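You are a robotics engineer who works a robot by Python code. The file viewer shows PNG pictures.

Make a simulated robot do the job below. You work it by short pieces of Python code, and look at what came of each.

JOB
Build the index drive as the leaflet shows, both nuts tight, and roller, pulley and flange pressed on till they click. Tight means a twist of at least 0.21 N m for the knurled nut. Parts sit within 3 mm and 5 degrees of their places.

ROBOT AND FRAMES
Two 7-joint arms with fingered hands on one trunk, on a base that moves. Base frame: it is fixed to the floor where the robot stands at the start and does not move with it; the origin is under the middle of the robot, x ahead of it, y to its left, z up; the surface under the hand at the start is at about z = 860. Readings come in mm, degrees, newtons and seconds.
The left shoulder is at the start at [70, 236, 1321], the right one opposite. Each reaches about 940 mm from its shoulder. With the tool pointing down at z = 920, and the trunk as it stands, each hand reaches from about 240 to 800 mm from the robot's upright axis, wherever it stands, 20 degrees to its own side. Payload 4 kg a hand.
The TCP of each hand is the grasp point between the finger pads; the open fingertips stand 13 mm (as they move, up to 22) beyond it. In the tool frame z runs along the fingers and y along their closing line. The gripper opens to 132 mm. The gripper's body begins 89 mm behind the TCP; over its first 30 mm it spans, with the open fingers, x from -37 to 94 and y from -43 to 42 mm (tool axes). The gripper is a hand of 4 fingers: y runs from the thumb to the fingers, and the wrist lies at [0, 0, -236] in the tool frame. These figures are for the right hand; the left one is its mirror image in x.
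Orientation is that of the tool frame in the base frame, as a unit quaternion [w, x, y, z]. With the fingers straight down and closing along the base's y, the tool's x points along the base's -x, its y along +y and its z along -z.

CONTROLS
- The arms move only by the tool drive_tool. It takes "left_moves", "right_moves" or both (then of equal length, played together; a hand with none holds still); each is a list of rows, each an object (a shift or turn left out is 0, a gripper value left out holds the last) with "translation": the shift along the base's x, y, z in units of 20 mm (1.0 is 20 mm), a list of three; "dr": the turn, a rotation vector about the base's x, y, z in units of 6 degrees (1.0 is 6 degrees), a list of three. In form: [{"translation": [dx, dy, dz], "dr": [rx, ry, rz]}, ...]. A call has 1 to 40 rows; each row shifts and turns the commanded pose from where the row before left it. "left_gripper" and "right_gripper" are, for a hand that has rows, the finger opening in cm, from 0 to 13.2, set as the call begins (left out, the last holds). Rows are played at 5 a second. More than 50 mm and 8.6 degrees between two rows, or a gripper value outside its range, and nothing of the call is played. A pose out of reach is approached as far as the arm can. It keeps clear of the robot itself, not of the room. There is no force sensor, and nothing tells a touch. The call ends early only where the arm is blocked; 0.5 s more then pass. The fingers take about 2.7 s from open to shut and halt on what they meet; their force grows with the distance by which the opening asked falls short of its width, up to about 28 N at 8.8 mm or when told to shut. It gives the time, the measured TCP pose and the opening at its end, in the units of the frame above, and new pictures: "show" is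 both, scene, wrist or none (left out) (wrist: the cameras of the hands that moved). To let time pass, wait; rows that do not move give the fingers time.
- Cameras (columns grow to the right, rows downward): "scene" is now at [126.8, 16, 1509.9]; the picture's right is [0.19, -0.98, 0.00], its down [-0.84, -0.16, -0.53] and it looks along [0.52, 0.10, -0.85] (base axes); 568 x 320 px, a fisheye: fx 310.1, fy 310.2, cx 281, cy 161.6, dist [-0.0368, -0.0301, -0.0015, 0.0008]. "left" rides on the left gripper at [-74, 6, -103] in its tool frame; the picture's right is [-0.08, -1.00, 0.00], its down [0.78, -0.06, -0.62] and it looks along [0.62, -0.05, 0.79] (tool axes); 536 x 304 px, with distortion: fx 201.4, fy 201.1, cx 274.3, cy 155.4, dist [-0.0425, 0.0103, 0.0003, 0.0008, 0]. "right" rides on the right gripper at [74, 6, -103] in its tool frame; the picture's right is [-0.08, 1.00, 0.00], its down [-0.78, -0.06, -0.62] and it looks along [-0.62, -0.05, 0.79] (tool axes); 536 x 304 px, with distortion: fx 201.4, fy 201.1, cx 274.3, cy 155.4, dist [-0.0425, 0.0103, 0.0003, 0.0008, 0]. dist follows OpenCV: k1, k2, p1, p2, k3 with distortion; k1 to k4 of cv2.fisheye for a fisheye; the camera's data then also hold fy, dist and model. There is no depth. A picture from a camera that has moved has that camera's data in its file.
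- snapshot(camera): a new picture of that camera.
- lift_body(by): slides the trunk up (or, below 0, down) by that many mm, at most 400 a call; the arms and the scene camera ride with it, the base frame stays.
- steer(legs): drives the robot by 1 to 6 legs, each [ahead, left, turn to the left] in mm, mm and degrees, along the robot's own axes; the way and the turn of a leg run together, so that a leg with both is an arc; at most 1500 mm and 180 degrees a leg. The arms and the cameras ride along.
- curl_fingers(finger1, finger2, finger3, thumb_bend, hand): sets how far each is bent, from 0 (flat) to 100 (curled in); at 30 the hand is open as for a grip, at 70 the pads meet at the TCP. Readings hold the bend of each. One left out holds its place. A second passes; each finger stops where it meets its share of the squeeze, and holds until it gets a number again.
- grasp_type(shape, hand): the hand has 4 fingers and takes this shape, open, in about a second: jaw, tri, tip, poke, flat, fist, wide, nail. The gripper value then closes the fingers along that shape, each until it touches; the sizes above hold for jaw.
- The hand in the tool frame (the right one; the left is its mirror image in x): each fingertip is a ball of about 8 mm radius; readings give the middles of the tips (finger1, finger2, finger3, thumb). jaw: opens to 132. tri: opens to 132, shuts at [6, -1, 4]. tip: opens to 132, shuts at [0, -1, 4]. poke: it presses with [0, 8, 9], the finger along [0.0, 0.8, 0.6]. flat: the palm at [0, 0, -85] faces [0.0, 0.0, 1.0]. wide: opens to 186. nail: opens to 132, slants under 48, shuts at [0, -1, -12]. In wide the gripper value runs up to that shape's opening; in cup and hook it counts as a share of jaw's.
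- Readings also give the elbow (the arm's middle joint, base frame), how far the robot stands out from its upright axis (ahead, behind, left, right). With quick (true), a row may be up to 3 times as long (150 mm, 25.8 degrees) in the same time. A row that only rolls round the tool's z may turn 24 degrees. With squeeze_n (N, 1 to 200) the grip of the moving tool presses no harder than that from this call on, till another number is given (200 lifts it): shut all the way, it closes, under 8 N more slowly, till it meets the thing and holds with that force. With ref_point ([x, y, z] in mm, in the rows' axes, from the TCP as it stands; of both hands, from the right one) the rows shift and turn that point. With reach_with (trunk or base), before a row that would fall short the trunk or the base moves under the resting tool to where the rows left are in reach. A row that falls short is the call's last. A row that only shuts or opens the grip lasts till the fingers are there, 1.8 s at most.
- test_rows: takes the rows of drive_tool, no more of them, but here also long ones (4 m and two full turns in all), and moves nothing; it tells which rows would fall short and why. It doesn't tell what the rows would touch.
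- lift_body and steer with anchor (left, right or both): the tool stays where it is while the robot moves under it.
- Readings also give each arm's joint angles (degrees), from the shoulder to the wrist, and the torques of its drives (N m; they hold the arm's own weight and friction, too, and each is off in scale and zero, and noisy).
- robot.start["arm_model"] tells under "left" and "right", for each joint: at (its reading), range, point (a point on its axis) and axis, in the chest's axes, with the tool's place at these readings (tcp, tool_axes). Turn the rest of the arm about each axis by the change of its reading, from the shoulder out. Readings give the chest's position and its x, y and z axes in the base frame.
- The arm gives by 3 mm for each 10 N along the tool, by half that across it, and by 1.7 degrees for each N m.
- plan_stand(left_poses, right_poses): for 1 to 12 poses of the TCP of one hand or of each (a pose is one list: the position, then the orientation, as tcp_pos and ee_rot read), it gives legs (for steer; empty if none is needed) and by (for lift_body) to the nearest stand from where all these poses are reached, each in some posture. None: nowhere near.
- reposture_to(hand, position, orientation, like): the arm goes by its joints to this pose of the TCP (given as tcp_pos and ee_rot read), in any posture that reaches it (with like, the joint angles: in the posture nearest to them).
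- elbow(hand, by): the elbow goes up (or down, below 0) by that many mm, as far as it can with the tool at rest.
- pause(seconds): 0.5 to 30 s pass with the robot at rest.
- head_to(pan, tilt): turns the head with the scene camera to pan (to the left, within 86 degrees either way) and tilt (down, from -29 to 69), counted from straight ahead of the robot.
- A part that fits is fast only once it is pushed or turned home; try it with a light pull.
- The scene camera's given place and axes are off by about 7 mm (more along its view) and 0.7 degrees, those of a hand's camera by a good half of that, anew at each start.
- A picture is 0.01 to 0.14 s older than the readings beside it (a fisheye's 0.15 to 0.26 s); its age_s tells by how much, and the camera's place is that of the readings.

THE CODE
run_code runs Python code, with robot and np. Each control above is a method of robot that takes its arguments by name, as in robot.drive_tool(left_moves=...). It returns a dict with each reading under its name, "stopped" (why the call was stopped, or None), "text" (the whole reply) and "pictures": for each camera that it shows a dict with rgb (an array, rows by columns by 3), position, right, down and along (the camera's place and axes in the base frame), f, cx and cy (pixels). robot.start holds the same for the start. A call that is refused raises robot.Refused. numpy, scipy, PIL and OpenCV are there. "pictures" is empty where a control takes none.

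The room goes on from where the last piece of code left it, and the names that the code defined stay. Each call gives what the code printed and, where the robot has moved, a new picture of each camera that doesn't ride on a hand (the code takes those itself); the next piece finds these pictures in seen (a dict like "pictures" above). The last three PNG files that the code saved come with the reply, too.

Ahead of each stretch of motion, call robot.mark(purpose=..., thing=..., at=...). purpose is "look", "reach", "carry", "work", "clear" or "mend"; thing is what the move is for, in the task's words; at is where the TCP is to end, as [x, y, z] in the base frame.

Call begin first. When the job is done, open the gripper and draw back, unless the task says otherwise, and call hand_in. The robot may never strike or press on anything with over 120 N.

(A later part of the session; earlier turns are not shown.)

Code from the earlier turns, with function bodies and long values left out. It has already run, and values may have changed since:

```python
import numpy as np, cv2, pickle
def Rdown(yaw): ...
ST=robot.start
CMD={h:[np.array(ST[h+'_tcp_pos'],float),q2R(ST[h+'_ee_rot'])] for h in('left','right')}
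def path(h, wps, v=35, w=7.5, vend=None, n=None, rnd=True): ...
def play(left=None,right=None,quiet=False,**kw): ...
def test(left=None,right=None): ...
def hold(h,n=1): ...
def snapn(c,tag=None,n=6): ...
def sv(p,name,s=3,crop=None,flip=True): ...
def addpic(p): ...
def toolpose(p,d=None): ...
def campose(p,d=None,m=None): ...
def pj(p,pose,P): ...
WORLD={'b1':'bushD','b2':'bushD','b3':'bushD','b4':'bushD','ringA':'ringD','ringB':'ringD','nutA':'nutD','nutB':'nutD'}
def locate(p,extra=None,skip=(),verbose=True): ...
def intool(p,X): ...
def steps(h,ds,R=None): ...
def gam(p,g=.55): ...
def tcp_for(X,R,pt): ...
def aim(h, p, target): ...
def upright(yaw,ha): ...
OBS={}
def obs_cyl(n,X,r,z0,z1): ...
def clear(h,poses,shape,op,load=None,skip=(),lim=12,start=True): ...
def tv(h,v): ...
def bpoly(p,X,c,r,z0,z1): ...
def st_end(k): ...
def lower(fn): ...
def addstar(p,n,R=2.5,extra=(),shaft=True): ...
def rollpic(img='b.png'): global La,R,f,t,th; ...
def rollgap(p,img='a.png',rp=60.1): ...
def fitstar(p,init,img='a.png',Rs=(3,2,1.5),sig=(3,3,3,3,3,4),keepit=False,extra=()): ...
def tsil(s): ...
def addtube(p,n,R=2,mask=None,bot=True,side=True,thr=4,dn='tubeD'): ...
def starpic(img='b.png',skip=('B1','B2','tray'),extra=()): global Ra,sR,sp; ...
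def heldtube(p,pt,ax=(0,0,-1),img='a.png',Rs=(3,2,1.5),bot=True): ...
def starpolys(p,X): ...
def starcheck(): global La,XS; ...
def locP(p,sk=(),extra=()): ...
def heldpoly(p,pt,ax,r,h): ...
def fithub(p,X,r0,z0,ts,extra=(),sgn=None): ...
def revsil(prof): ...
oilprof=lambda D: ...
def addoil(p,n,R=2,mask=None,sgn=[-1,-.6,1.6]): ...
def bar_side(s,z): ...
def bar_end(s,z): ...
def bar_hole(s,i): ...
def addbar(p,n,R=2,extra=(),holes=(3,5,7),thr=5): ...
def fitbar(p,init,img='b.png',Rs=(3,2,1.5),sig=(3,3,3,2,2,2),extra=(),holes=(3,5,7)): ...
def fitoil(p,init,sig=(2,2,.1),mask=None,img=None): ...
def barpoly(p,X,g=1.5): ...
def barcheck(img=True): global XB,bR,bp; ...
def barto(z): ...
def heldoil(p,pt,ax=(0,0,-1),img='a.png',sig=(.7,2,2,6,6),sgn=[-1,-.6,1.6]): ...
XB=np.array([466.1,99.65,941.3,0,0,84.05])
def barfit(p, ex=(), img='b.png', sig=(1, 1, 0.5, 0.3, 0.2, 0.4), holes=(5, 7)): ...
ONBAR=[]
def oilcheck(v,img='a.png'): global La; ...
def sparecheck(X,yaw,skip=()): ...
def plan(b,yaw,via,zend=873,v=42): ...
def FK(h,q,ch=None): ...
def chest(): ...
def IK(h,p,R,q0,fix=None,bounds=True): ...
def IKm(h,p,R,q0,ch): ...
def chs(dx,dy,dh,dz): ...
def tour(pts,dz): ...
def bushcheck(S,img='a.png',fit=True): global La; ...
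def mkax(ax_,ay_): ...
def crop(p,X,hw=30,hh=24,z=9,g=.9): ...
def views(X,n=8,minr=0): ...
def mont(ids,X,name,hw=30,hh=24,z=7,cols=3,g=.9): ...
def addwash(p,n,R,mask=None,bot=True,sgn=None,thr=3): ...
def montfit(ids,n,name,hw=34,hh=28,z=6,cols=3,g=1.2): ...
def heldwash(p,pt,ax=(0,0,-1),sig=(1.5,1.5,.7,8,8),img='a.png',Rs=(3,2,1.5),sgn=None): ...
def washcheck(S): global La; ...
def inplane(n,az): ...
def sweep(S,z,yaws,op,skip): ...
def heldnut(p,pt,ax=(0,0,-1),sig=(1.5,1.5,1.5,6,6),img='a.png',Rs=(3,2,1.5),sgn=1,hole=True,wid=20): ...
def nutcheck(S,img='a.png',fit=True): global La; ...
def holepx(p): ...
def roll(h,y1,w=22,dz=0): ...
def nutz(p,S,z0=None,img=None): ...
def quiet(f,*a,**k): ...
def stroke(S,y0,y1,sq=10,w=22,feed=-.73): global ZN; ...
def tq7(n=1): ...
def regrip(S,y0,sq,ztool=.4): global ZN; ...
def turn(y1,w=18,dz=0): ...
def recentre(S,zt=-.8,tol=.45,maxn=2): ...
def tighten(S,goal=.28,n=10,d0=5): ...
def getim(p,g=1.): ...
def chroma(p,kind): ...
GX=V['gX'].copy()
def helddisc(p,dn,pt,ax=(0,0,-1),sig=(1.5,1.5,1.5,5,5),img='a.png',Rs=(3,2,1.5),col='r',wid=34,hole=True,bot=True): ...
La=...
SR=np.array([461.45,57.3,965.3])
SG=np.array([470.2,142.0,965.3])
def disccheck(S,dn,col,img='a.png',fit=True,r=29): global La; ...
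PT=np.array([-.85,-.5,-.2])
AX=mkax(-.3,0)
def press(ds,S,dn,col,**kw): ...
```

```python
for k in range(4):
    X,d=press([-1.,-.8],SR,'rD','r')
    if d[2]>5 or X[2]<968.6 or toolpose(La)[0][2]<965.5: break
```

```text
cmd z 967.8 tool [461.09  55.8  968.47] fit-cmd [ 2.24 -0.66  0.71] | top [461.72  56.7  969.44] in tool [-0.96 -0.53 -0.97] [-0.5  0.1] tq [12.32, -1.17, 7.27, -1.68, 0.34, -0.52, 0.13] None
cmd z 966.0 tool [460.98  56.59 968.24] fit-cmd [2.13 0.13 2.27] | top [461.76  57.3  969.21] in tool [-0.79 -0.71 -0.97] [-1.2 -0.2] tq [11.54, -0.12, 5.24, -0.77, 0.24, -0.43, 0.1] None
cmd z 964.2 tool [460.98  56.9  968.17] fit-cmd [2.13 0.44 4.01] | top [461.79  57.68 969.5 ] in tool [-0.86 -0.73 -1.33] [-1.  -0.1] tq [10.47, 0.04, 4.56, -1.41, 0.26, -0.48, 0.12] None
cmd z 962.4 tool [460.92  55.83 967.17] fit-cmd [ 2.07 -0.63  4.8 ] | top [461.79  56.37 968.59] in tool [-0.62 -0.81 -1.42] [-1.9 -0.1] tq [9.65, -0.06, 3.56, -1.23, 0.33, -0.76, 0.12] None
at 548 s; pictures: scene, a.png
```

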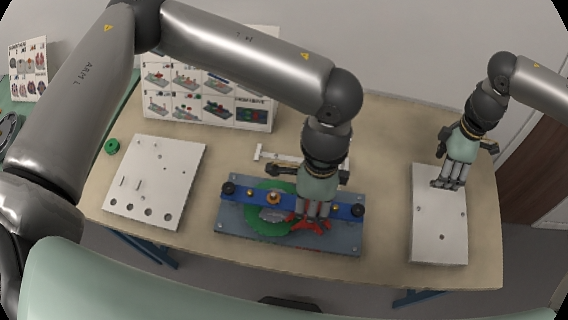

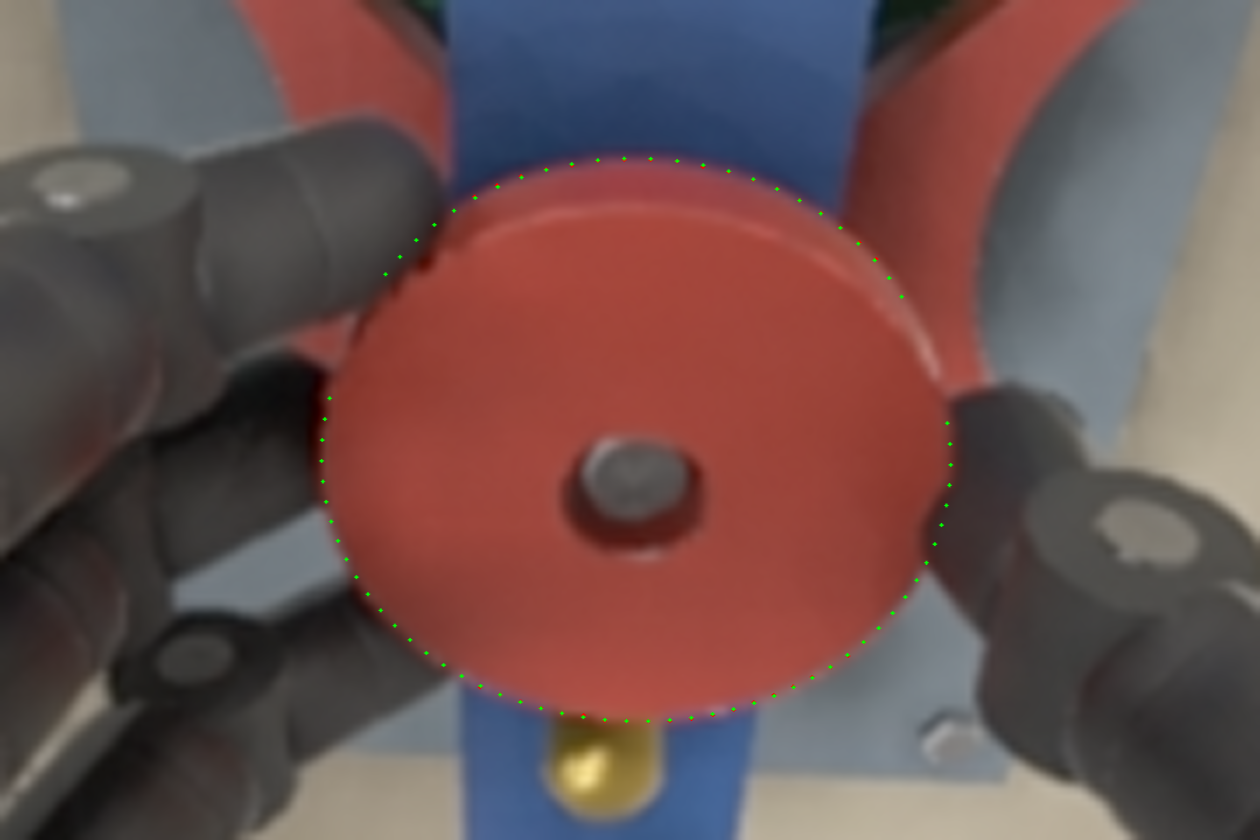

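```python
Lp=[La]
def boregap(p,img=None):
    # rows of the shaft face's far edge and of the bore's far edge, on the column through the bore
    t,Rr=toolpose(p);pt,ax=quiet(helddisc,p,DN,PT,AX,col=COL,hole=False,img=None);c=pj(p,campose(p),t+Rr@pt)[0];x=int(round(c[0]));y=int(round(c[1]))
    prof=p['rgb'][y-9:y+12,x-2:x+3].mean(1);ch=prof[:,0]-prof[:,1] if COL=='r' else prof[:,1]-prof[:,0];ys=np.arange(y-9,y+12)-c[1]
    return ys,ch,prof.mean(1)
DN,COL='rD','r'
X,d=press([4,4,3],SR,'rD','r');Lp.append(La)
for k in range(4):
    X,d=press([1.,1.],SR,'rD','r');Lp.append(La)
    if ST['left_joint torques'][0]>18.3 or X[2]>974: break
ims=[]
for p in Lp:
    ims.append(cv2.resize(getim(p,.7)[60:215,190:350].astype(np.float32),None,fx=3.3,fy=3.3,interpolation=cv2.INTER_CUBIC))
while len(ims)%3: ims.append(ims[0]*0)
sv(np.vstack([np.hstack(ims[k:k+3]) for k in range(0,len(ims),3)]),'b.png',1)
```

```text
cmd z 973.4 tool [460.91  55.77 968.54] fit-cmd [ 2.07 -0.69 -4.82] | top [461.52  56.69 969.48] in tool [-0.98 -0.51 -0.93] [-0.7  0.4] tq [16.58, 0.15, 11.45, -0.91, -0.03, -0.43, 0.17] None
cmd z 975.4 tool [460.91  56.29 969.07] fit-cmd [ 2.06 -0.17 -6.29] | top [461.53  57.41 970.16] in tool [-1.18 -0.51 -1.08] [-0.7  0.3] tq [17.39, 1.49, 12.69, -0.31, -0.24, -0.15, 0.13] None
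cmd z 977.4 tool [460.98  56.25 969.47] fit-cmd [ 2.14 -0.21 -7.89] | top [461.62  57.28 970.09] in tool [-1.09 -0.53 -0.61] [-0.9  0.5] tq [18.56, 0.9, 14.35, -0.56, -0.26, -0.01, 0.13] None
at 551 s; pictures: scene, a.png, b.png
```

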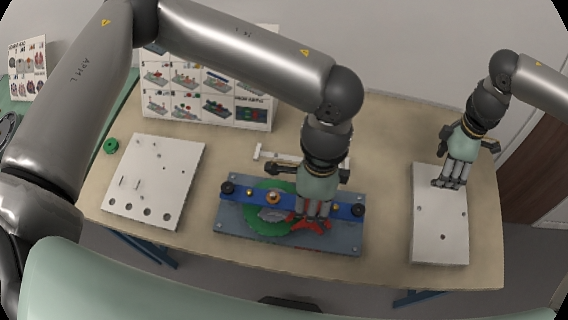

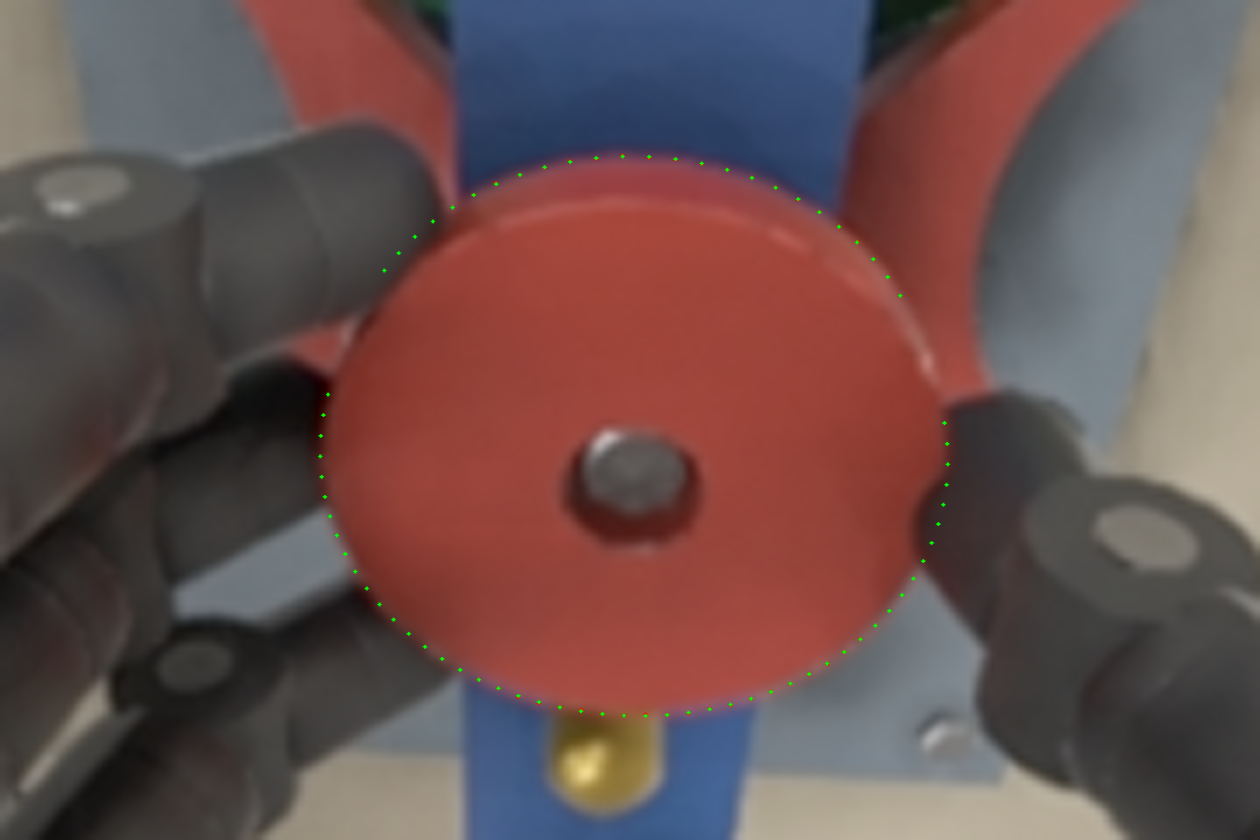

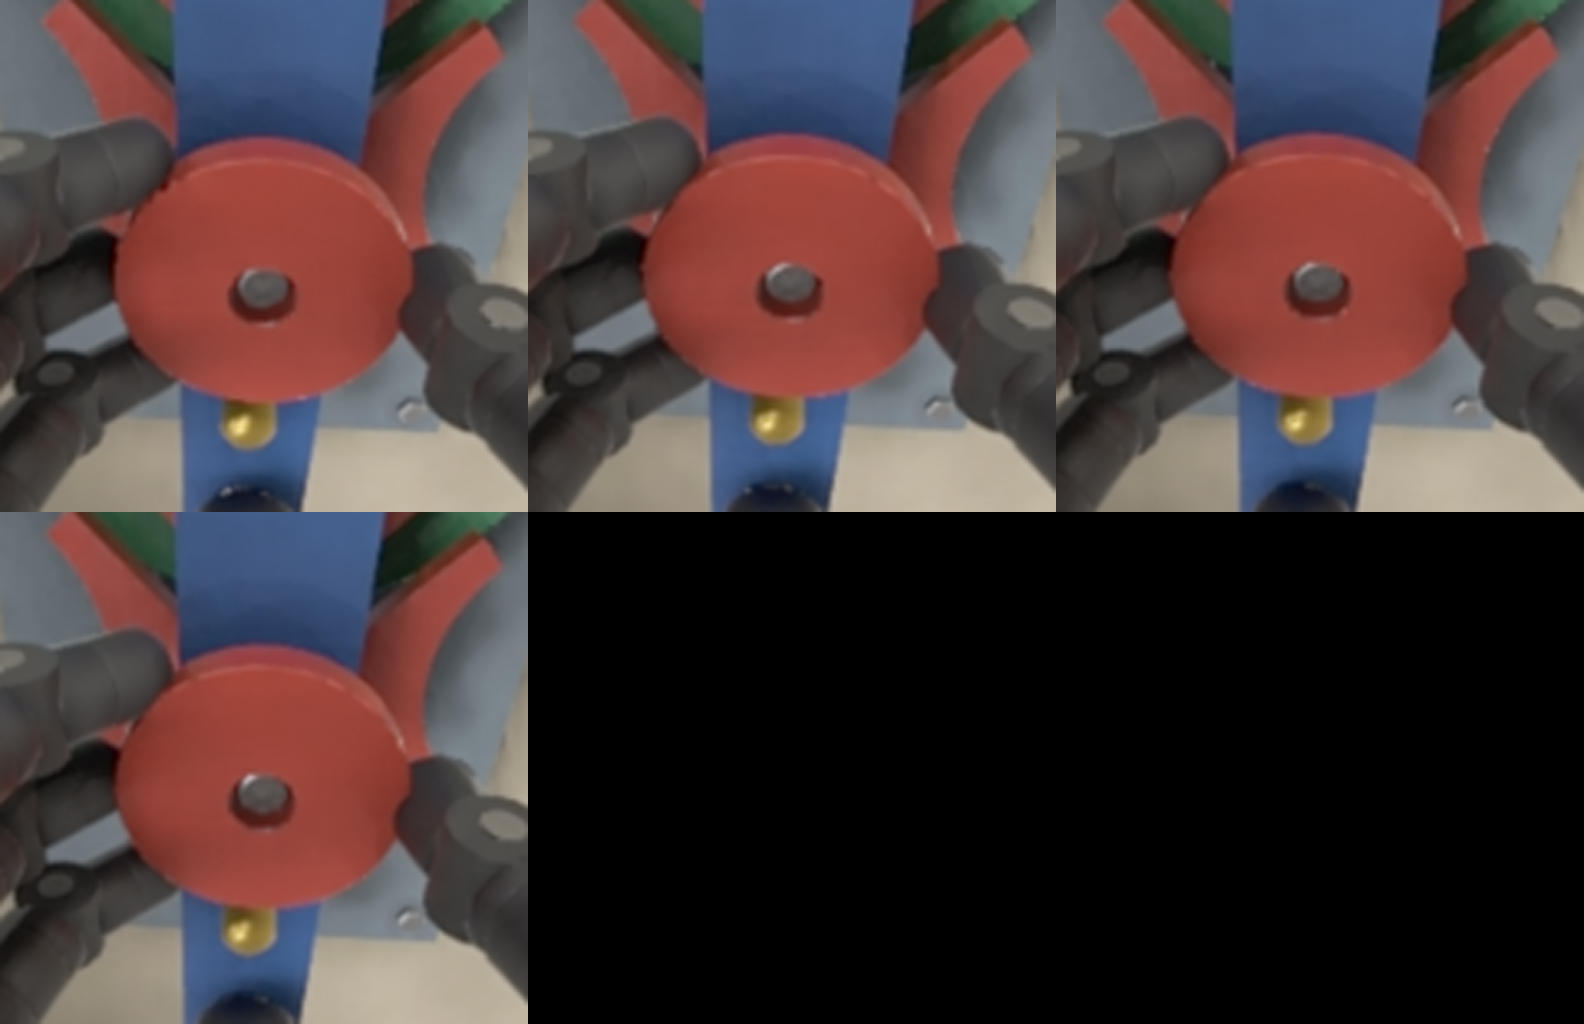

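```python
obs_cyl('flange',SR,28,950,969.5);ONBAR.append(lambda p:bpoly(p,XB,[-42.6,0],29.5,9,29))
play(left=steps('left',[-2.5,-2]),quiet=True)
robot.mark(purpose='clear',thing='red flange',at=[461.,56.,1005.])
play(left=hold('left',1),left_gripper=6.8)
quiet(disccheck,SR,'rD','r',fit=False);pt,ax=helddisc(La,'rD',PT,AX,col='r',hole=False,wid=50);Lfl=La
p0=CMD['left'][0].copy();R=Rdown(84);tgt=tcp_for([*GX[:2],897.],R,(0,-.5,0));c0=tgt-[2.3,0,-4.]
ps0=steps('left',[4,10,16]);CMD['left'][0]=ps0[-1][0].copy()
ps=path('left',[(p0+[12,50,42],R),([540,330,1000],R),([c0[0]-12,c0[1]-70,948],R),([c0[0],c0[1]-4,922],R),(c0,R)],v=44);CMD['left'][0]=p0
c=clear('left',ps0+ps,'jaw',68,skip=('green',));print(len(ps));clear('left',[(tgt-[0,0,22],R)],'jaw',66,skip=('green',),start=False,lim=25)
back=[(c0-[0,0,23],R),(c0+[0,0,30],R),(np.array([520,320,1010.]),R),(np.array([470,142,1010.]),R),(np.array([470,142,958.]),R)]
if c>3 and test(left=ps0+ps+back):
    play(left=ps0,quiet=True)
    robot.mark(purpose='reach',thing='green pulley',at=tgt.round(1).tolist())
    play(left=ps)
    La=snapn('left','greenhover');t,Rr=locate(La);print('pulley in tool',intool(La,GX));print(La['tips'])
    sv(gam(La,.7),'b.png',2.5)
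```

```text
left t 552.6 meas [461.1  56.4 968.9] d [ 2.25 -0.06 -3.96] dR [-0.05  0.1   0.32] yaw 84.3 grip 70.0 q [  95.    9. -111.  110.  -69.   -2.   10.] tq [15.52, 0.41, 10.78, -0.52, -0.13, -0.02, 0.12]
solve: N 5 M 73 rms 0.34 it 4
top in tool [-1.58 -0.97 -0.84] axis tool deg [-1.24  0.1 ] | world [462.08  57.8  969.59   0.03   1.05] sd [0.11 0.14 0.26 0.54 0.51]
clearance {'flange': (np.float64(3.8), 0, [0.0, -44.0, 4.0])}
17
clearance {'table': (np.float64(2.4), 0, [0.0, -43.0, 4.0])}
every row is in reach
left t 558.1 meas [626.1 667.2 896.7] d [ 5.15 -1.34 -4.3 ] dR [ 0.16 -0.01  0.32] yaw 84.3 grip 68.7 q [  88.   60. -126.   56.  -57.   19.  -88.] tq [14.37, 1.17, 7.41, -4.3, -0.2, -0.15, 0.14]
solve: N 6 M 95 rms 0.33 it 3
tool [625.36 668.67 895.89] fit-cmd [ 4.41  0.12 -5.11] [ 0.12 -0.01  0.3 ] sd [0.09 0.15 0.21 0.04 0.07 0.04] d [ 0.04  0.88 -0.62  0.06  0.01  0.  ]
pulley in tool [ 0.37  1.58 18.83]
[[-22.7  42.2   4.7]
 [ -0.7  42.5   5. ]
 [ 22.7  42.4   4.9]
 [ -0.8 -43.3   3.4]]
at 558 s; pictures: scene, a.png, b.png
```

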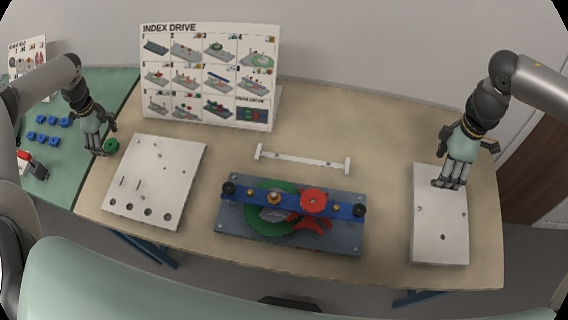

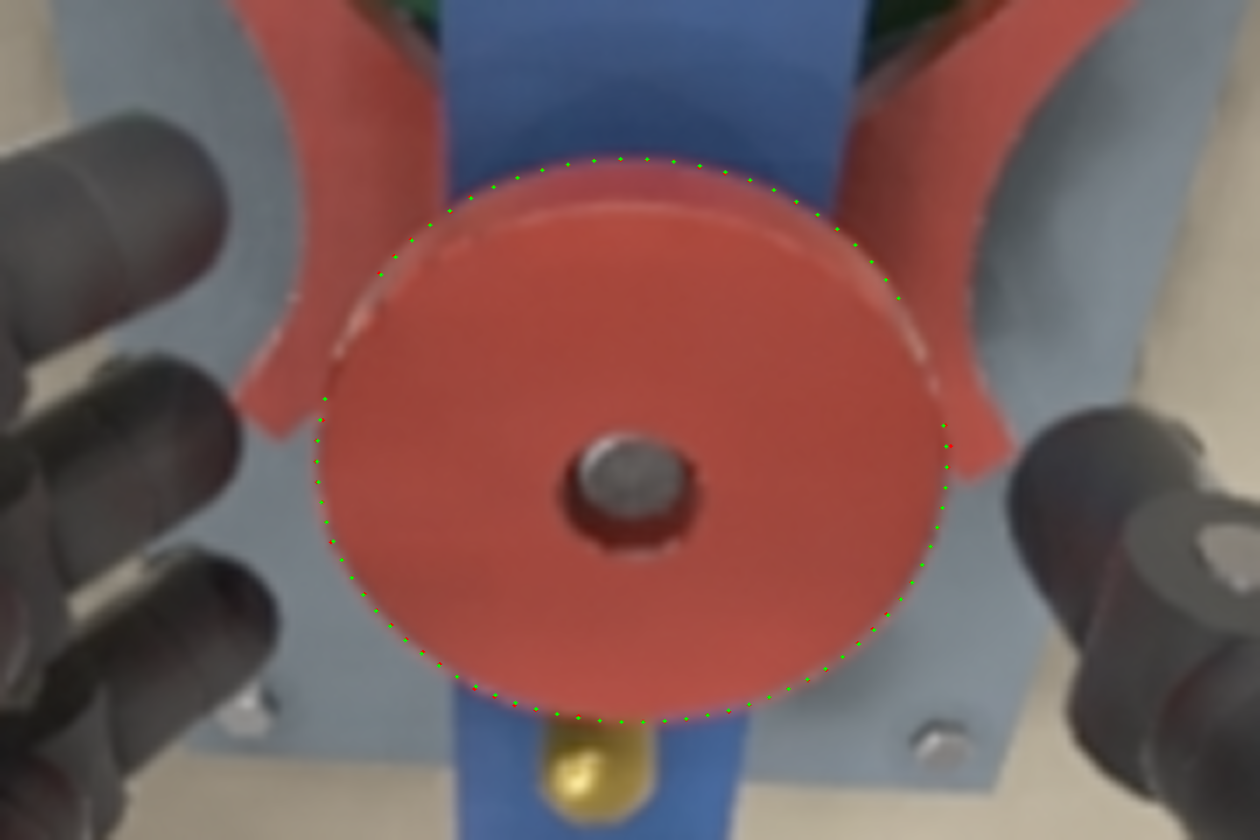

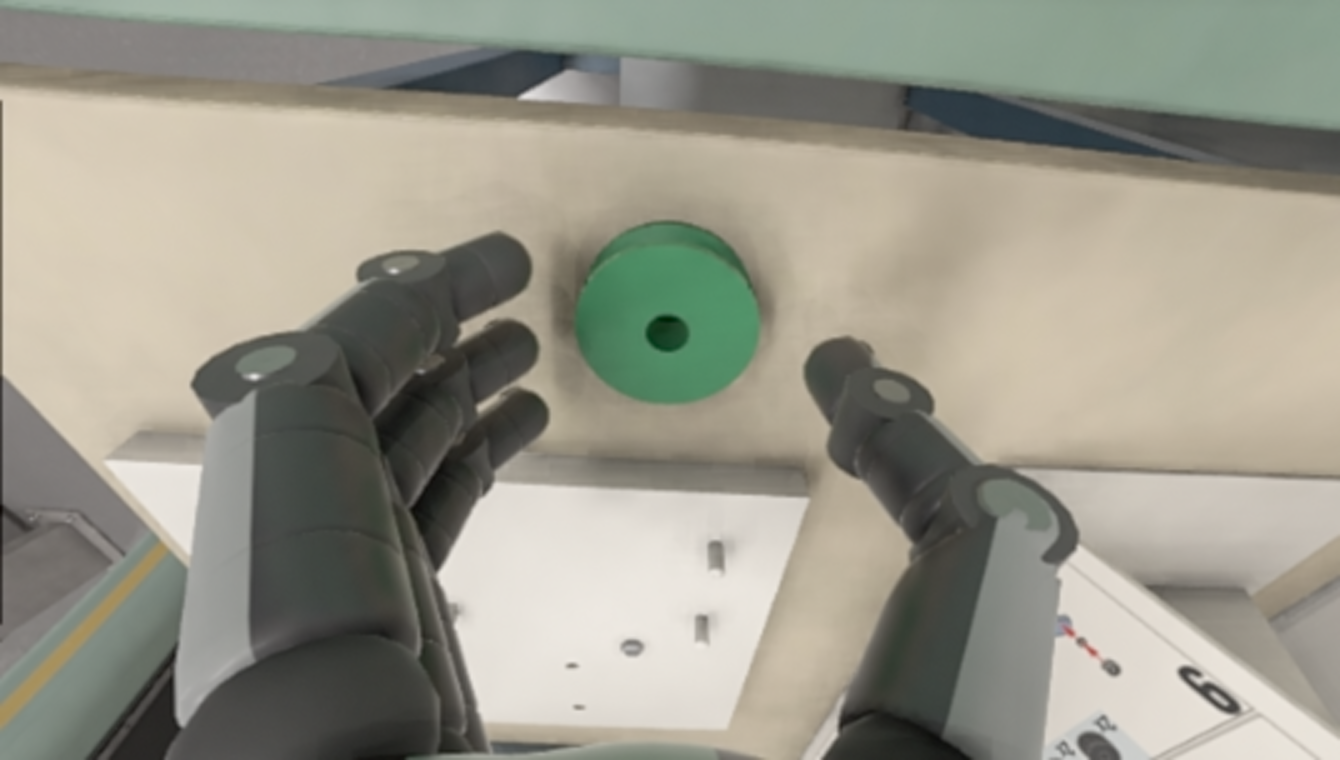

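```python
tgt=tcp_for([*GX[:2],875.0],R,(0,-.4,0));c=aim('left',La,tgt)+[.5,0,-.4]
play(left=path('left',[(c+[0,0,8],R),(c,R)],n=4))
La=snapn('left','greendown');t,Rr=locate(La);s=intool(La,GX);print('pulley in tool',s);print(La['tips']);Lg0=La
pt0,ax0=helddisc(La,'gD',s,col='g');bG=(pt0-s,ax0-Rr.T@[0,0,1.]);print('bias',bG[0],np.degrees(bG[1][:2]))
```

```text
left t 559.2 meas [623.6 668.2 875.8] d [ 4.16 -0.21 -3.91] dR [0.09 0.08 0.16] yaw 84.2 grip 68.7 q [  85.   59. -126.   54.  -54.   20.  -88.] tq [14.09, 2.78, 7.43, -4.3, -0.09, -0.15, 0.14]
solve: N 6 M 81 rms 0.34 it 3
tool [623.73 669.31 875.18] fit-cmd [ 4.29  0.91 -4.53] [0.09 0.06 0.26] sd [0.07 0.13 0.15 0.07 0.05 0.05] d [-0.74  1.11 -0.64 -0.04 -0.05  0.03]
pulley in tool [ 0.82 -0.1  -1.89]
[[-22.7  42.2   4.7]
 [ -0.7  42.5   5. ]
 [ 22.7  42.4   4.9]
 [ -0.8 -43.3   3.4]]
solve: N 5 M 77 rms 0.16 it 3
top in tool [ 0.89 -0.19 -1.89] axis tool deg [-0.05 -0.04] | world [623.83 668.41 877.07   0.11  -0.04] sd [0.09 0.17 0.25 0.48 0.41]
bias [ 0.07 -0.09 -0.01] [ 0.03 -0.11]
at 559 s; pictures: scene, a.png
```

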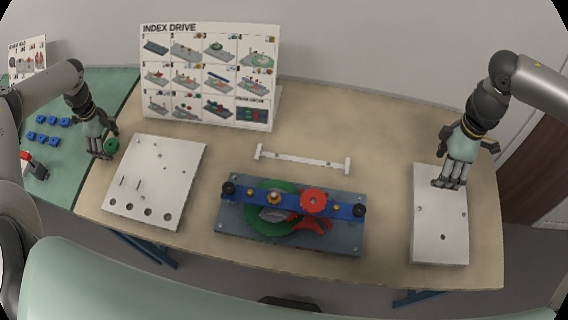

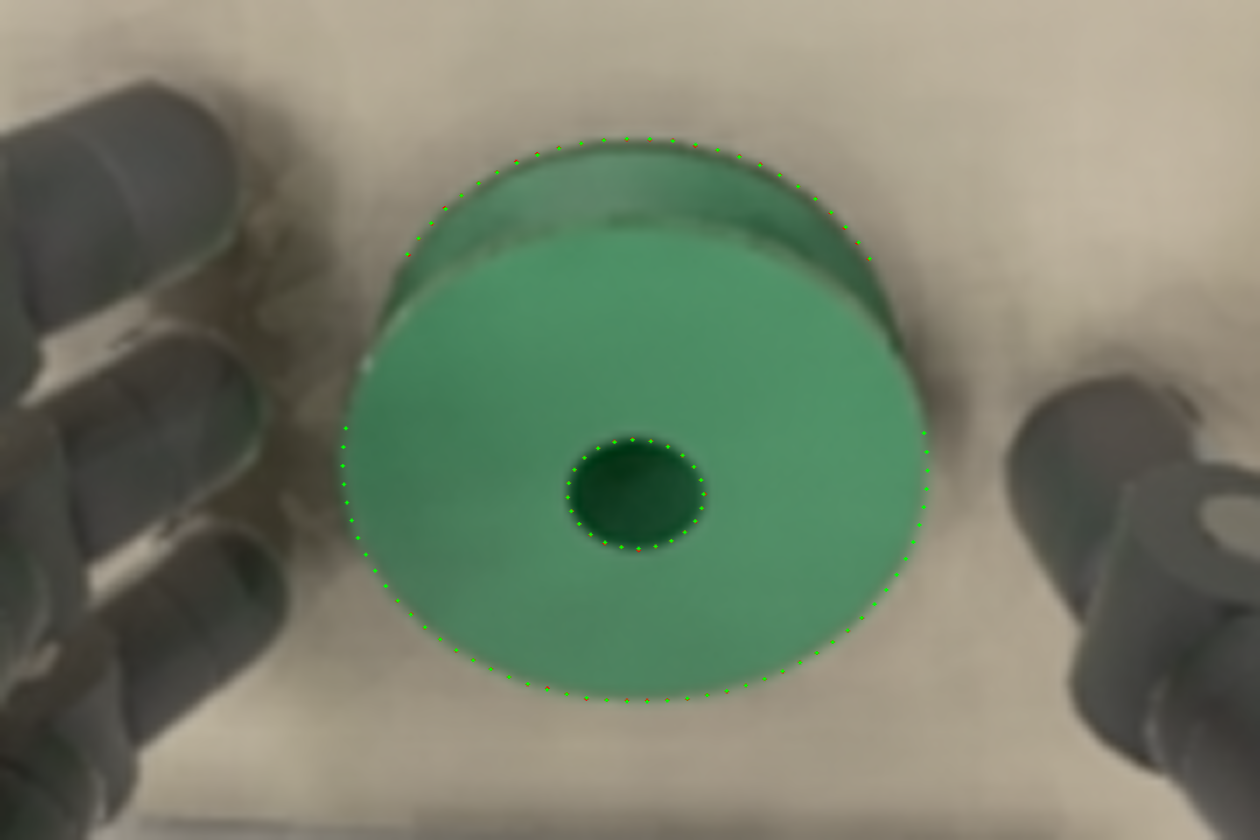

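```python
play(left=steps('left',[tv('left',[.4,0,.3])]+[0]*6),left_gripper=0,squeeze_n=20);print(np.array(ST['left_fingertips']))
if 25<ST['left_grip_width']<55:
    WORLD.pop('gX');OBS.pop('green',None)
    robot.mark(purpose='carry',thing='green pulley',at=[470.2,142.,986.])
    play(left=steps('left',[1,2,4,7,10,10]))
    La=snapn('left','greenlift');addpic(La);print(La['tips']);pt,ax=helddisc(La,'gD',(0,-.5,-2.5),col='g',Rs=(5,3,2,1.5))
```

```text
left t 561.9 meas [622.1 669.2 874.3] d [ 2.7   1.19 -5.11] dR [0.09 0.08 0.16] yaw 84.2 grip 38.7 q [  85.   59. -126.   54.  -54.   20.  -88.] tq [14.64, 2.81, 6.97, -4.56, -0.16, -0.06, 0.14]
[[-23.4  16.6   5.4]
 [  1.1  29.9   4.6]
 [ 23.1  20.1   4.8]
 [  0.1 -32.7   3.3]]
left t 563.6 meas [622.5 668.4 910.5] d [ 3.1   0.39 -2.91] dR [ 0.24 -0.09  0.16] yaw 84.2 grip 38.2 q [  90.   62. -126.   58.  -59.   18.  -89.] tq [13.86, -0.55, 7.79, -4.76, -0.1, 0.0, 0.14]
[[-23.4  16.6   5.4]
 [  1.1  29.9   4.6]
 [ 23.1  20.1   4.8]
 [  0.1 -32.7   3.3]]
solve: N 5 M 63 rms 0.36 it 4
top in tool [ 1.98 -1.58 -2.4 ] axis tool deg [0.18 0.22] | world [624.   666.53 912.21  -0.3   -0.36] sd [0.09 0.23 0.34 0.6  0.44]
at 564 s; pictures: scene, a.png
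```

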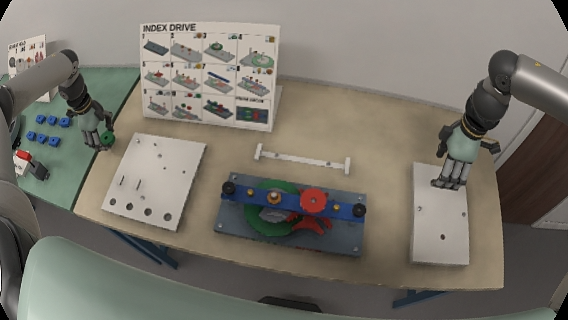

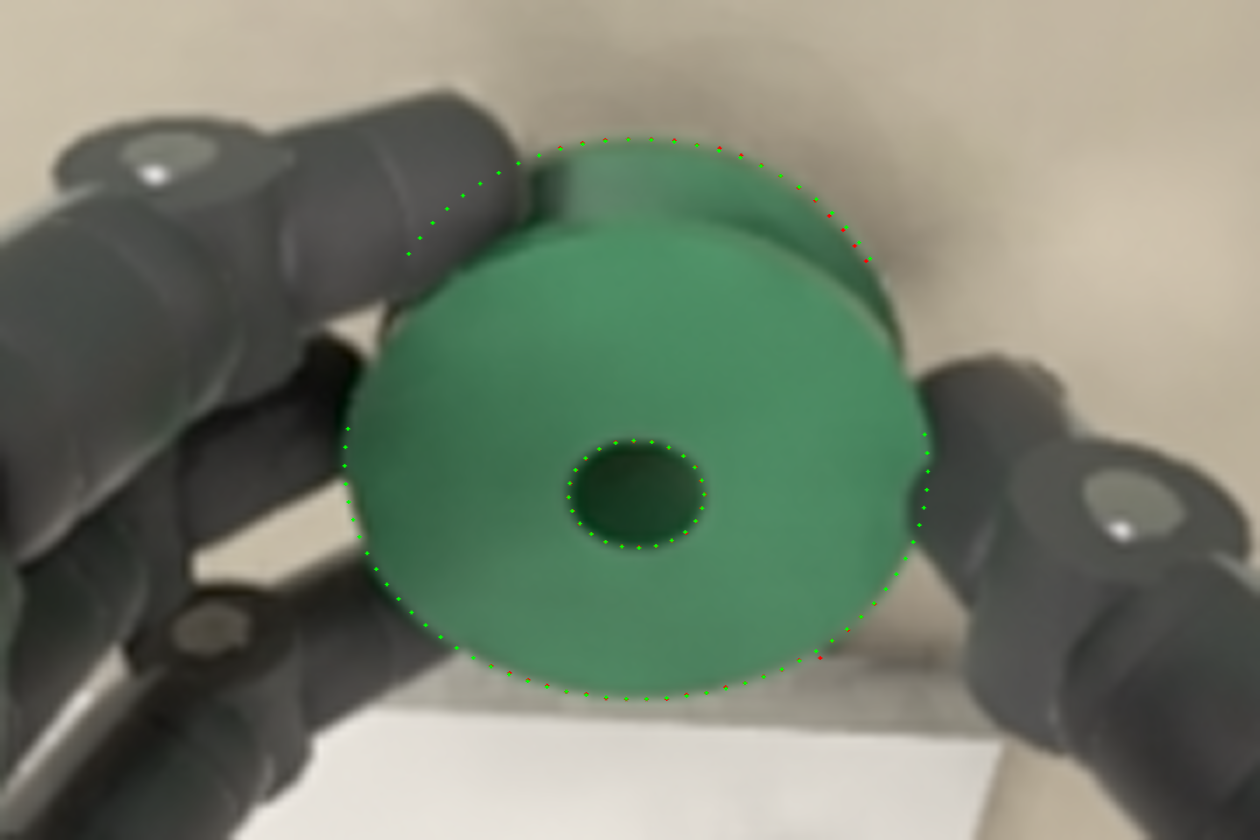

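```python
PT=np.array([1.9,-1.5,-2.4]);AX=mkax(.1,.2);R=upright(84,AX)
tgt=tcp_for(SG+[0,0,18+4.5],R,PT);c0=tgt-[2.3,0,-3.8]
ldr=np.array([[*(PT+[17*np.cos(a),17*np.sin(a),9]),9.5] for a in np.linspace(0,6.28,9)])
ps=path('left',[([600,590,958],None),([520,330,1008],R),([c0[0]+8,c0[1]+35,1008],R),(c0+[0,0,10],R),(c0,R)],v=42)
c=clear('left',ps,'jaw',46,load=ldr,skip=('tray','gshaft'));print(len(ps));clear('left',[(tgt-[0,0,22],R)],'jaw',66,start=False,lim=15,skip=('gshaft',))
if c>8 and test(left=ps):
    play(left=ps);e=disccheck(SG,'gD','g',r=27);sv(gam(La,.7),'b.png',2.5)
```

```text
clearance all > 12
16
clearance all > 15
every row is in reach
left t 567.9 meas [469.7 142.6 985.6] d [ 3.1  -1.44 -3.6 ] dR [-0.07  0.12 -0.16] yaw 83.8 grip 38.3 q [  97.   24. -113.  120.  -69.   -4.    3.] tq [15.92, 0.24, 10.27, 0.01, -0.12, -0.12, 0.13]
solve: N 6 M 30 rms 0.61 it 5
tool [469.51 143.15 985.38] fit-cmd [ 2.92 -0.89 -3.82] [-0.03  0.09 -0.22] sd [0.24 0.56 0.3  0.07 0.08 0.07] d [-0.49  0.28 -0.21  0.02 -0.01 -0.01]
solve: N 6 M 31 rms 0.35 it 3
bar world [465.57  99.71 940.86  -0.    -0.03  83.96] sd [0.14 0.99 0.38 0.3  0.17 0.05] | in tool [43.51 -1.01 44.62] axis [0.17 0.29] dir 179.82
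nominal bottom [470.78 141.1  969.78] shaft-bottom [-0.58  0.9  -4.48] | bar hole [470.05 142.07 940.89]
solve: N 5 M 62 rms 0.27 it 3
top in tool [ 1.88 -1.84 -2.71] axis tool deg [-0.05 -0.05] | world [471.15 141.09 988.08   0.36   0.15] sd [0.09 0.23 0.33 0.6  0.44]
at 568 s; pictures: scene, a.png, b.png
```

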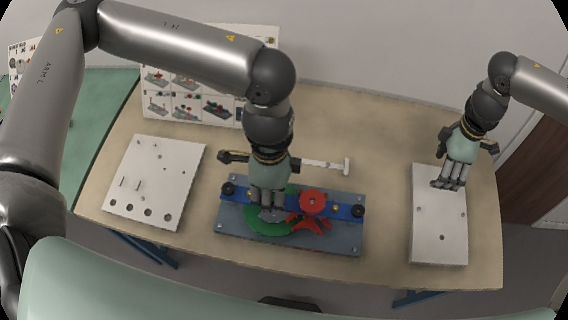

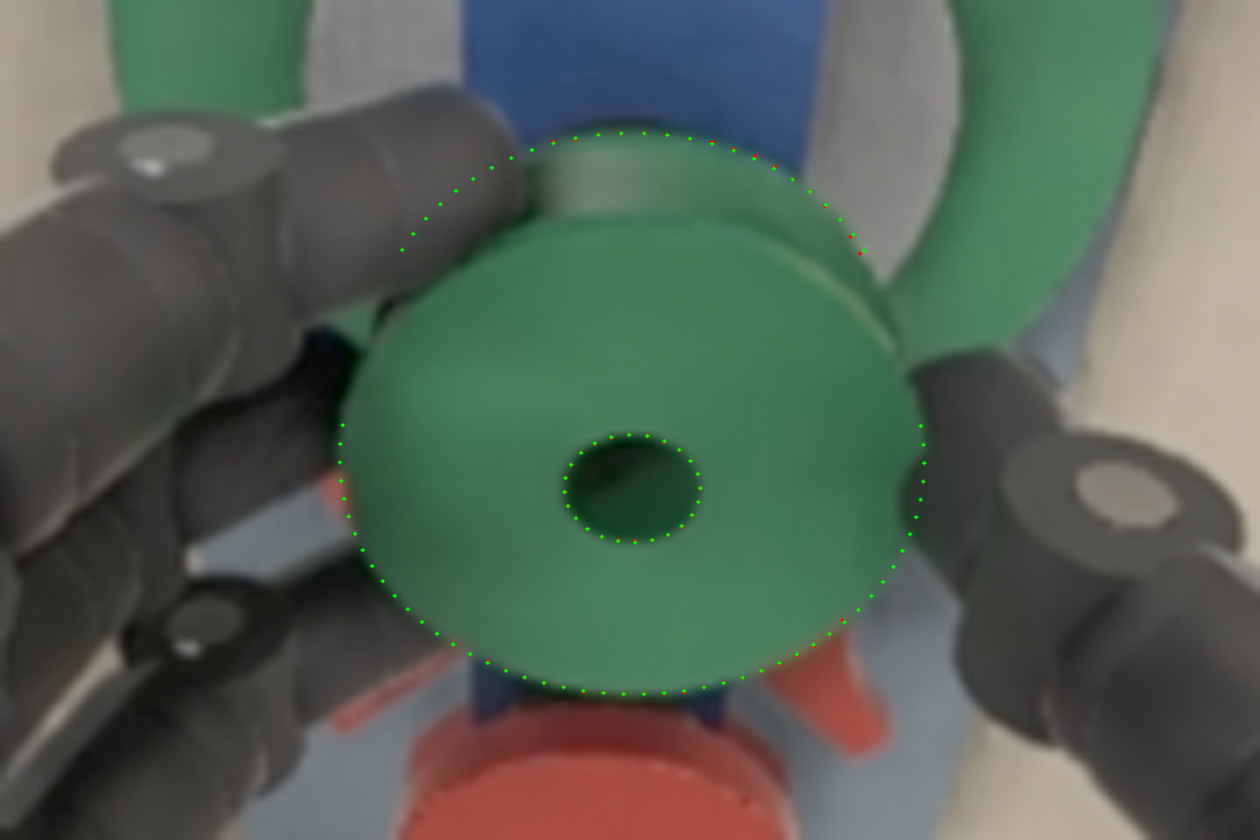

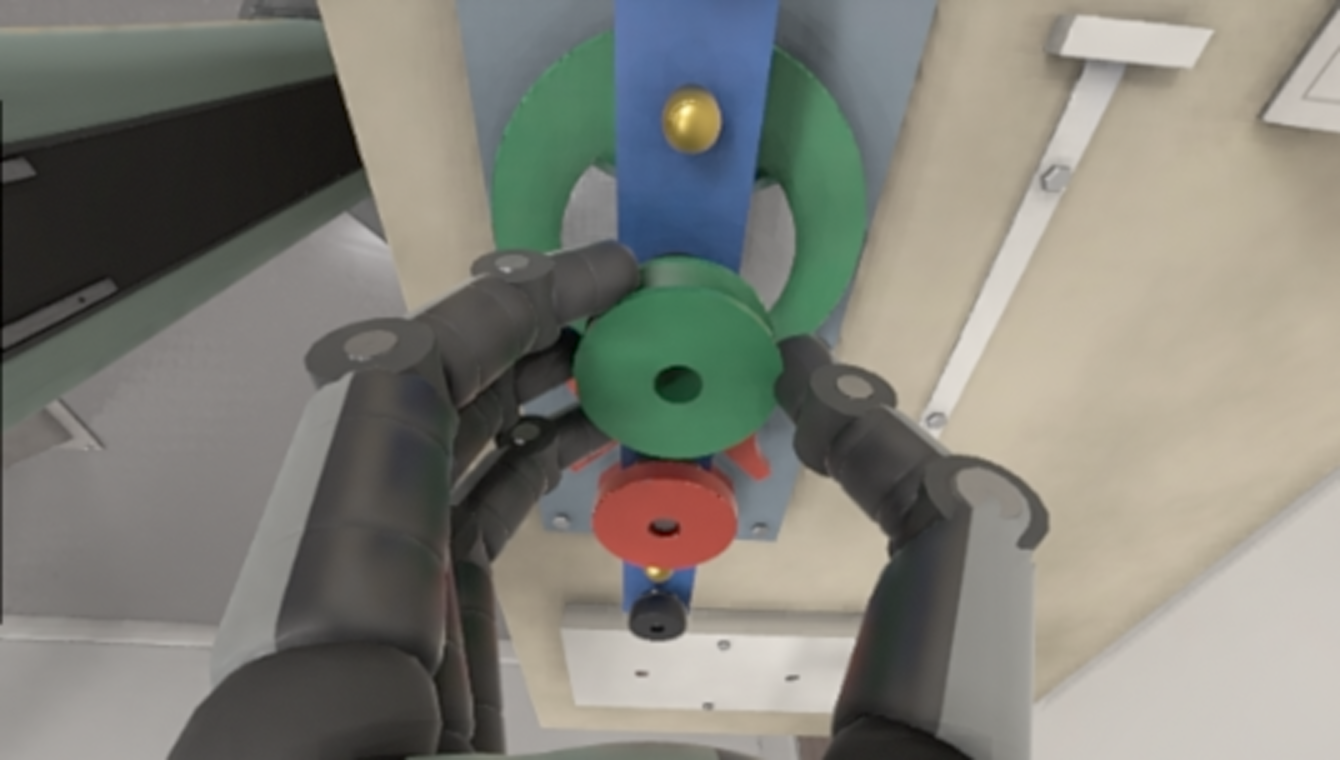

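```python
PT=np.array([1.85,-1.75,-2.6]);AX=mkax(0,0)
play(left=steps('left',[[-.6,.5,-2],-1.7]));e=disccheck(SG,'gD','g',r=27,fit=False)
if np.linalg.norm(e[:2])<1.2:
    robot.mark(purpose='work',thing='green pulley',at=[470.2,142.,967.])
    c=np.where(abs(e[:2])>.4,e[:2]*.5,0)
    press([[c[0],c[1],-1],-1.5,-1.5],SG,'gD','g',left_gripper=0,squeeze_n=200)
```

```text
left t 568.7 meas [468.9 145.8 981.1] d [ 2.9   1.26 -4.4 ] dR [ 0.02  0.2  -0.16] yaw 83.8 grip 38.3 q [  97.   24. -113.  120.  -69.   -4.    3.] tq [15.38, 0.53, 10.46, -0.06, -0.07, -0.1, 0.12]
solve: N 6 M 29 rms 0.50 it 5
tool [468.07 145.08 981.32] fit-cmd [ 2.07  0.54 -4.18] [-0.06  0.14 -0.21] sd [0.23 0.56 0.29 0.07 0.08 0.07] d [-0.29 -0.17  0.24 -0.03 -0.    0.01]
solve: N 6 M 28 rms 0.49 it 4
bar world [465.74  99.69 940.88  -0.01  -0.07  84.02] sd [0.15 0.99 0.38 0.3  0.18 0.06] | in tool [45.25 -2.83 40.56] axis [0.25 0.33] dir 179.77
nominal bottom [469.51 143.02 965.91] shaft-bottom [ 0.69 -1.02 -0.61] | bar hole [470.17 142.06 940.94]
at 569 s; pictures: scene
```

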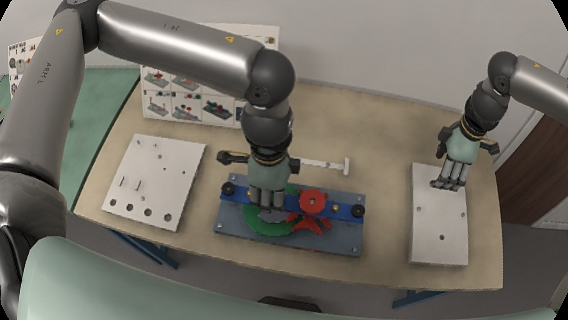

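```python
robot.mark(purpose='work',thing='green pulley',at=[470.2,142.,967.])
X,d=press([[.3,-.45,-.5],-1.6,-1.9],SG,'gD','g',left_gripper=0,squeeze_n=200)
if d[2]<-2.8:
    c=(SG-X)[:2];c=np.where(abs(c)>.7,c*.4,0);X,d=press([[c[0],c[1],-1.8],-2.2,-2],SG,'gD','g')
```

```text
cmd z 981.5 tool [468.98 143.73 978.1 ] fit-cmd [ 2.68 -0.37 -3.41] | top [470.37 141.72 980.3 ] in tool [ 1.85 -1.59 -2.2 ] [-2.   0.6] tq [15.31, -0.92, 10.47, -0.58, -0.06, -0.18, 0.1] None
cmd z 975.5 tool [468.69 143.7  971.63] fit-cmd [ 2.39 -0.39 -3.87] | top [470.19 141.42 973.88] in tool [ 2.11 -1.73 -2.25] [-1.2  0.4] tq [15.28, 0.1, 10.17, -0.31, -0.11, -0.09, 0.1] None
at 571 s; pictures: scene, a.png
```

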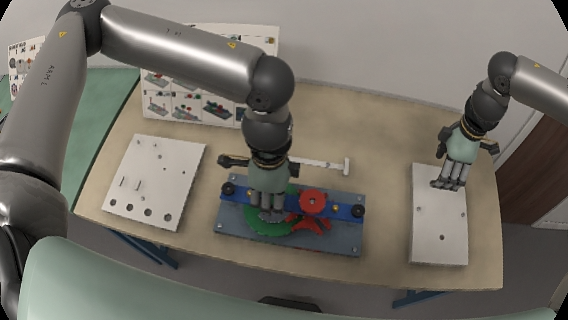

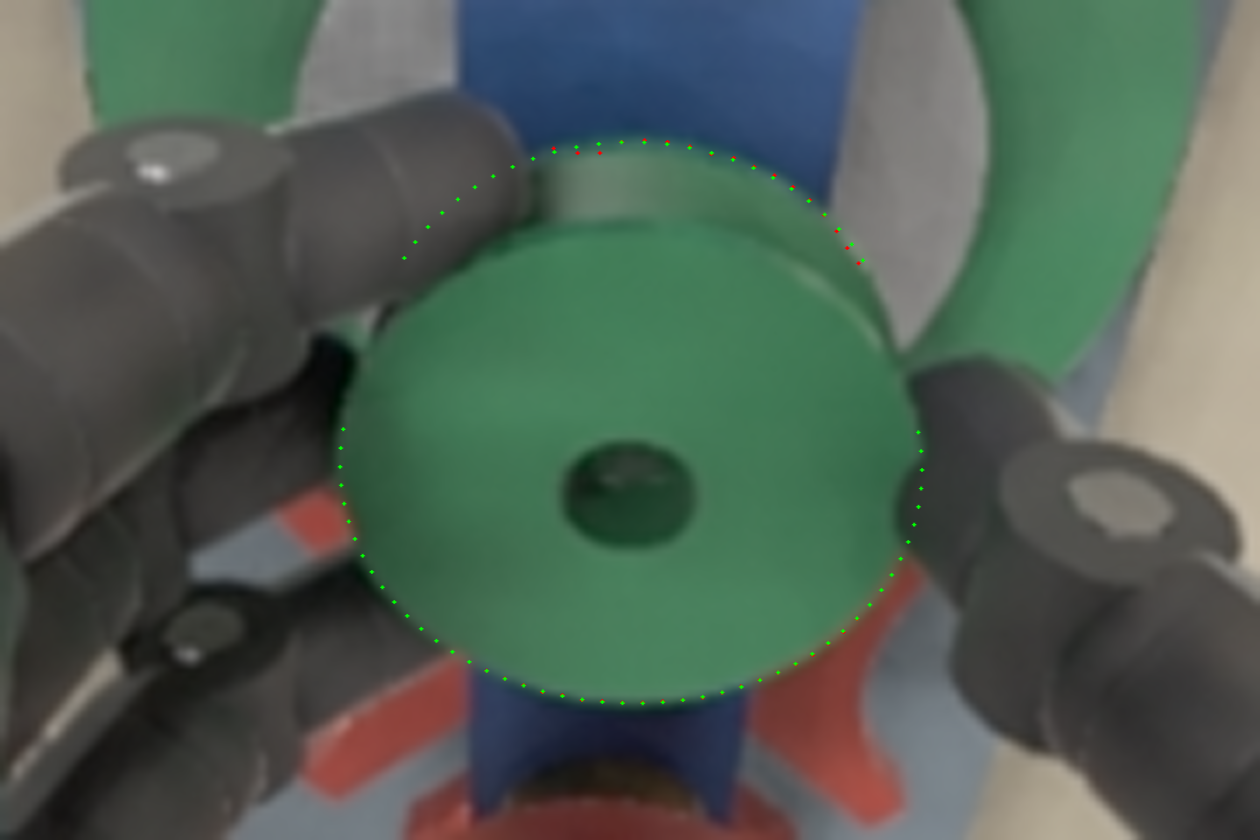

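```python
Lp=[]
for ds in([-1.6,-1.6],[-1.2,-1.2],[-1.4,-1.4],[-1.5,-1.5],[-1.2,-1.2]):
    X,d=press(ds,SG,'gD','g');Lp.append(La)
    if d[2]>3.2: break
ims=[cv2.resize(getim(p,.6)[135:172,250:294].astype(np.float32),None,fx=7,fy=7,interpolation=cv2.INTER_CUBIC) for p in Lp]
sv(np.hstack(ims),'b.png',1)
```

```text
cmd z 972.3 tool [468.39 143.59 968.35] fit-cmd [ 2.09 -0.5  -3.95] | top [470.22 140.84 970.35] in tool [ 2.55 -2.1  -2.01] [-0.7 -0.4] tq [15.93, -0.31, 10.75, 0.25, -0.04, 0.04, 0.13] None
cmd z 969.9 tool [468.6  144.17 966.9 ] fit-cmd [ 2.3   0.08 -3.  ] | top [470.66 141.11 968.71] in tool [ 2.83 -2.36 -1.81] [-0.9 -0.8] tq [14.47, -0.79, 9.33, -0.15, -0.03, 0.06, 0.13] None
cmd z 967.1 tool [468.56 144.01 966.7 ] fit-cmd [ 2.27 -0.08 -0.4 ] | top [471.13 140.74 968.65] in tool [ 2.98 -2.89 -1.95] [-0.9 -2.2] tq [12.16, -0.61, 7.22, -0.2, 0.2, -0.18, 0.1] None
cmd z 964.1 tool [468.73 143.09 966.07] fit-cmd [ 2.43 -1.    1.97] | top [471.61 139.8  968.55] in tool [ 2.97 -3.21 -2.48] [-0.5 -3.1] tq [10.22, -1.03, 5.02, -0.87, 0.4, -0.28, 0.11] None
cmd z 961.7 tool [468.92 143.77 965.57] fit-cmd [ 2.63 -0.32  3.87] | top [471.81 140.11 968.5 ] in tool [ 3.34 -3.26 -2.92] [-0.1 -3.6] tq [9.54, -0.93, 4.1, -2.4, 0.43, -0.76, 0.08] None
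at 574 s; pictures: scene, a.png, b.png
```

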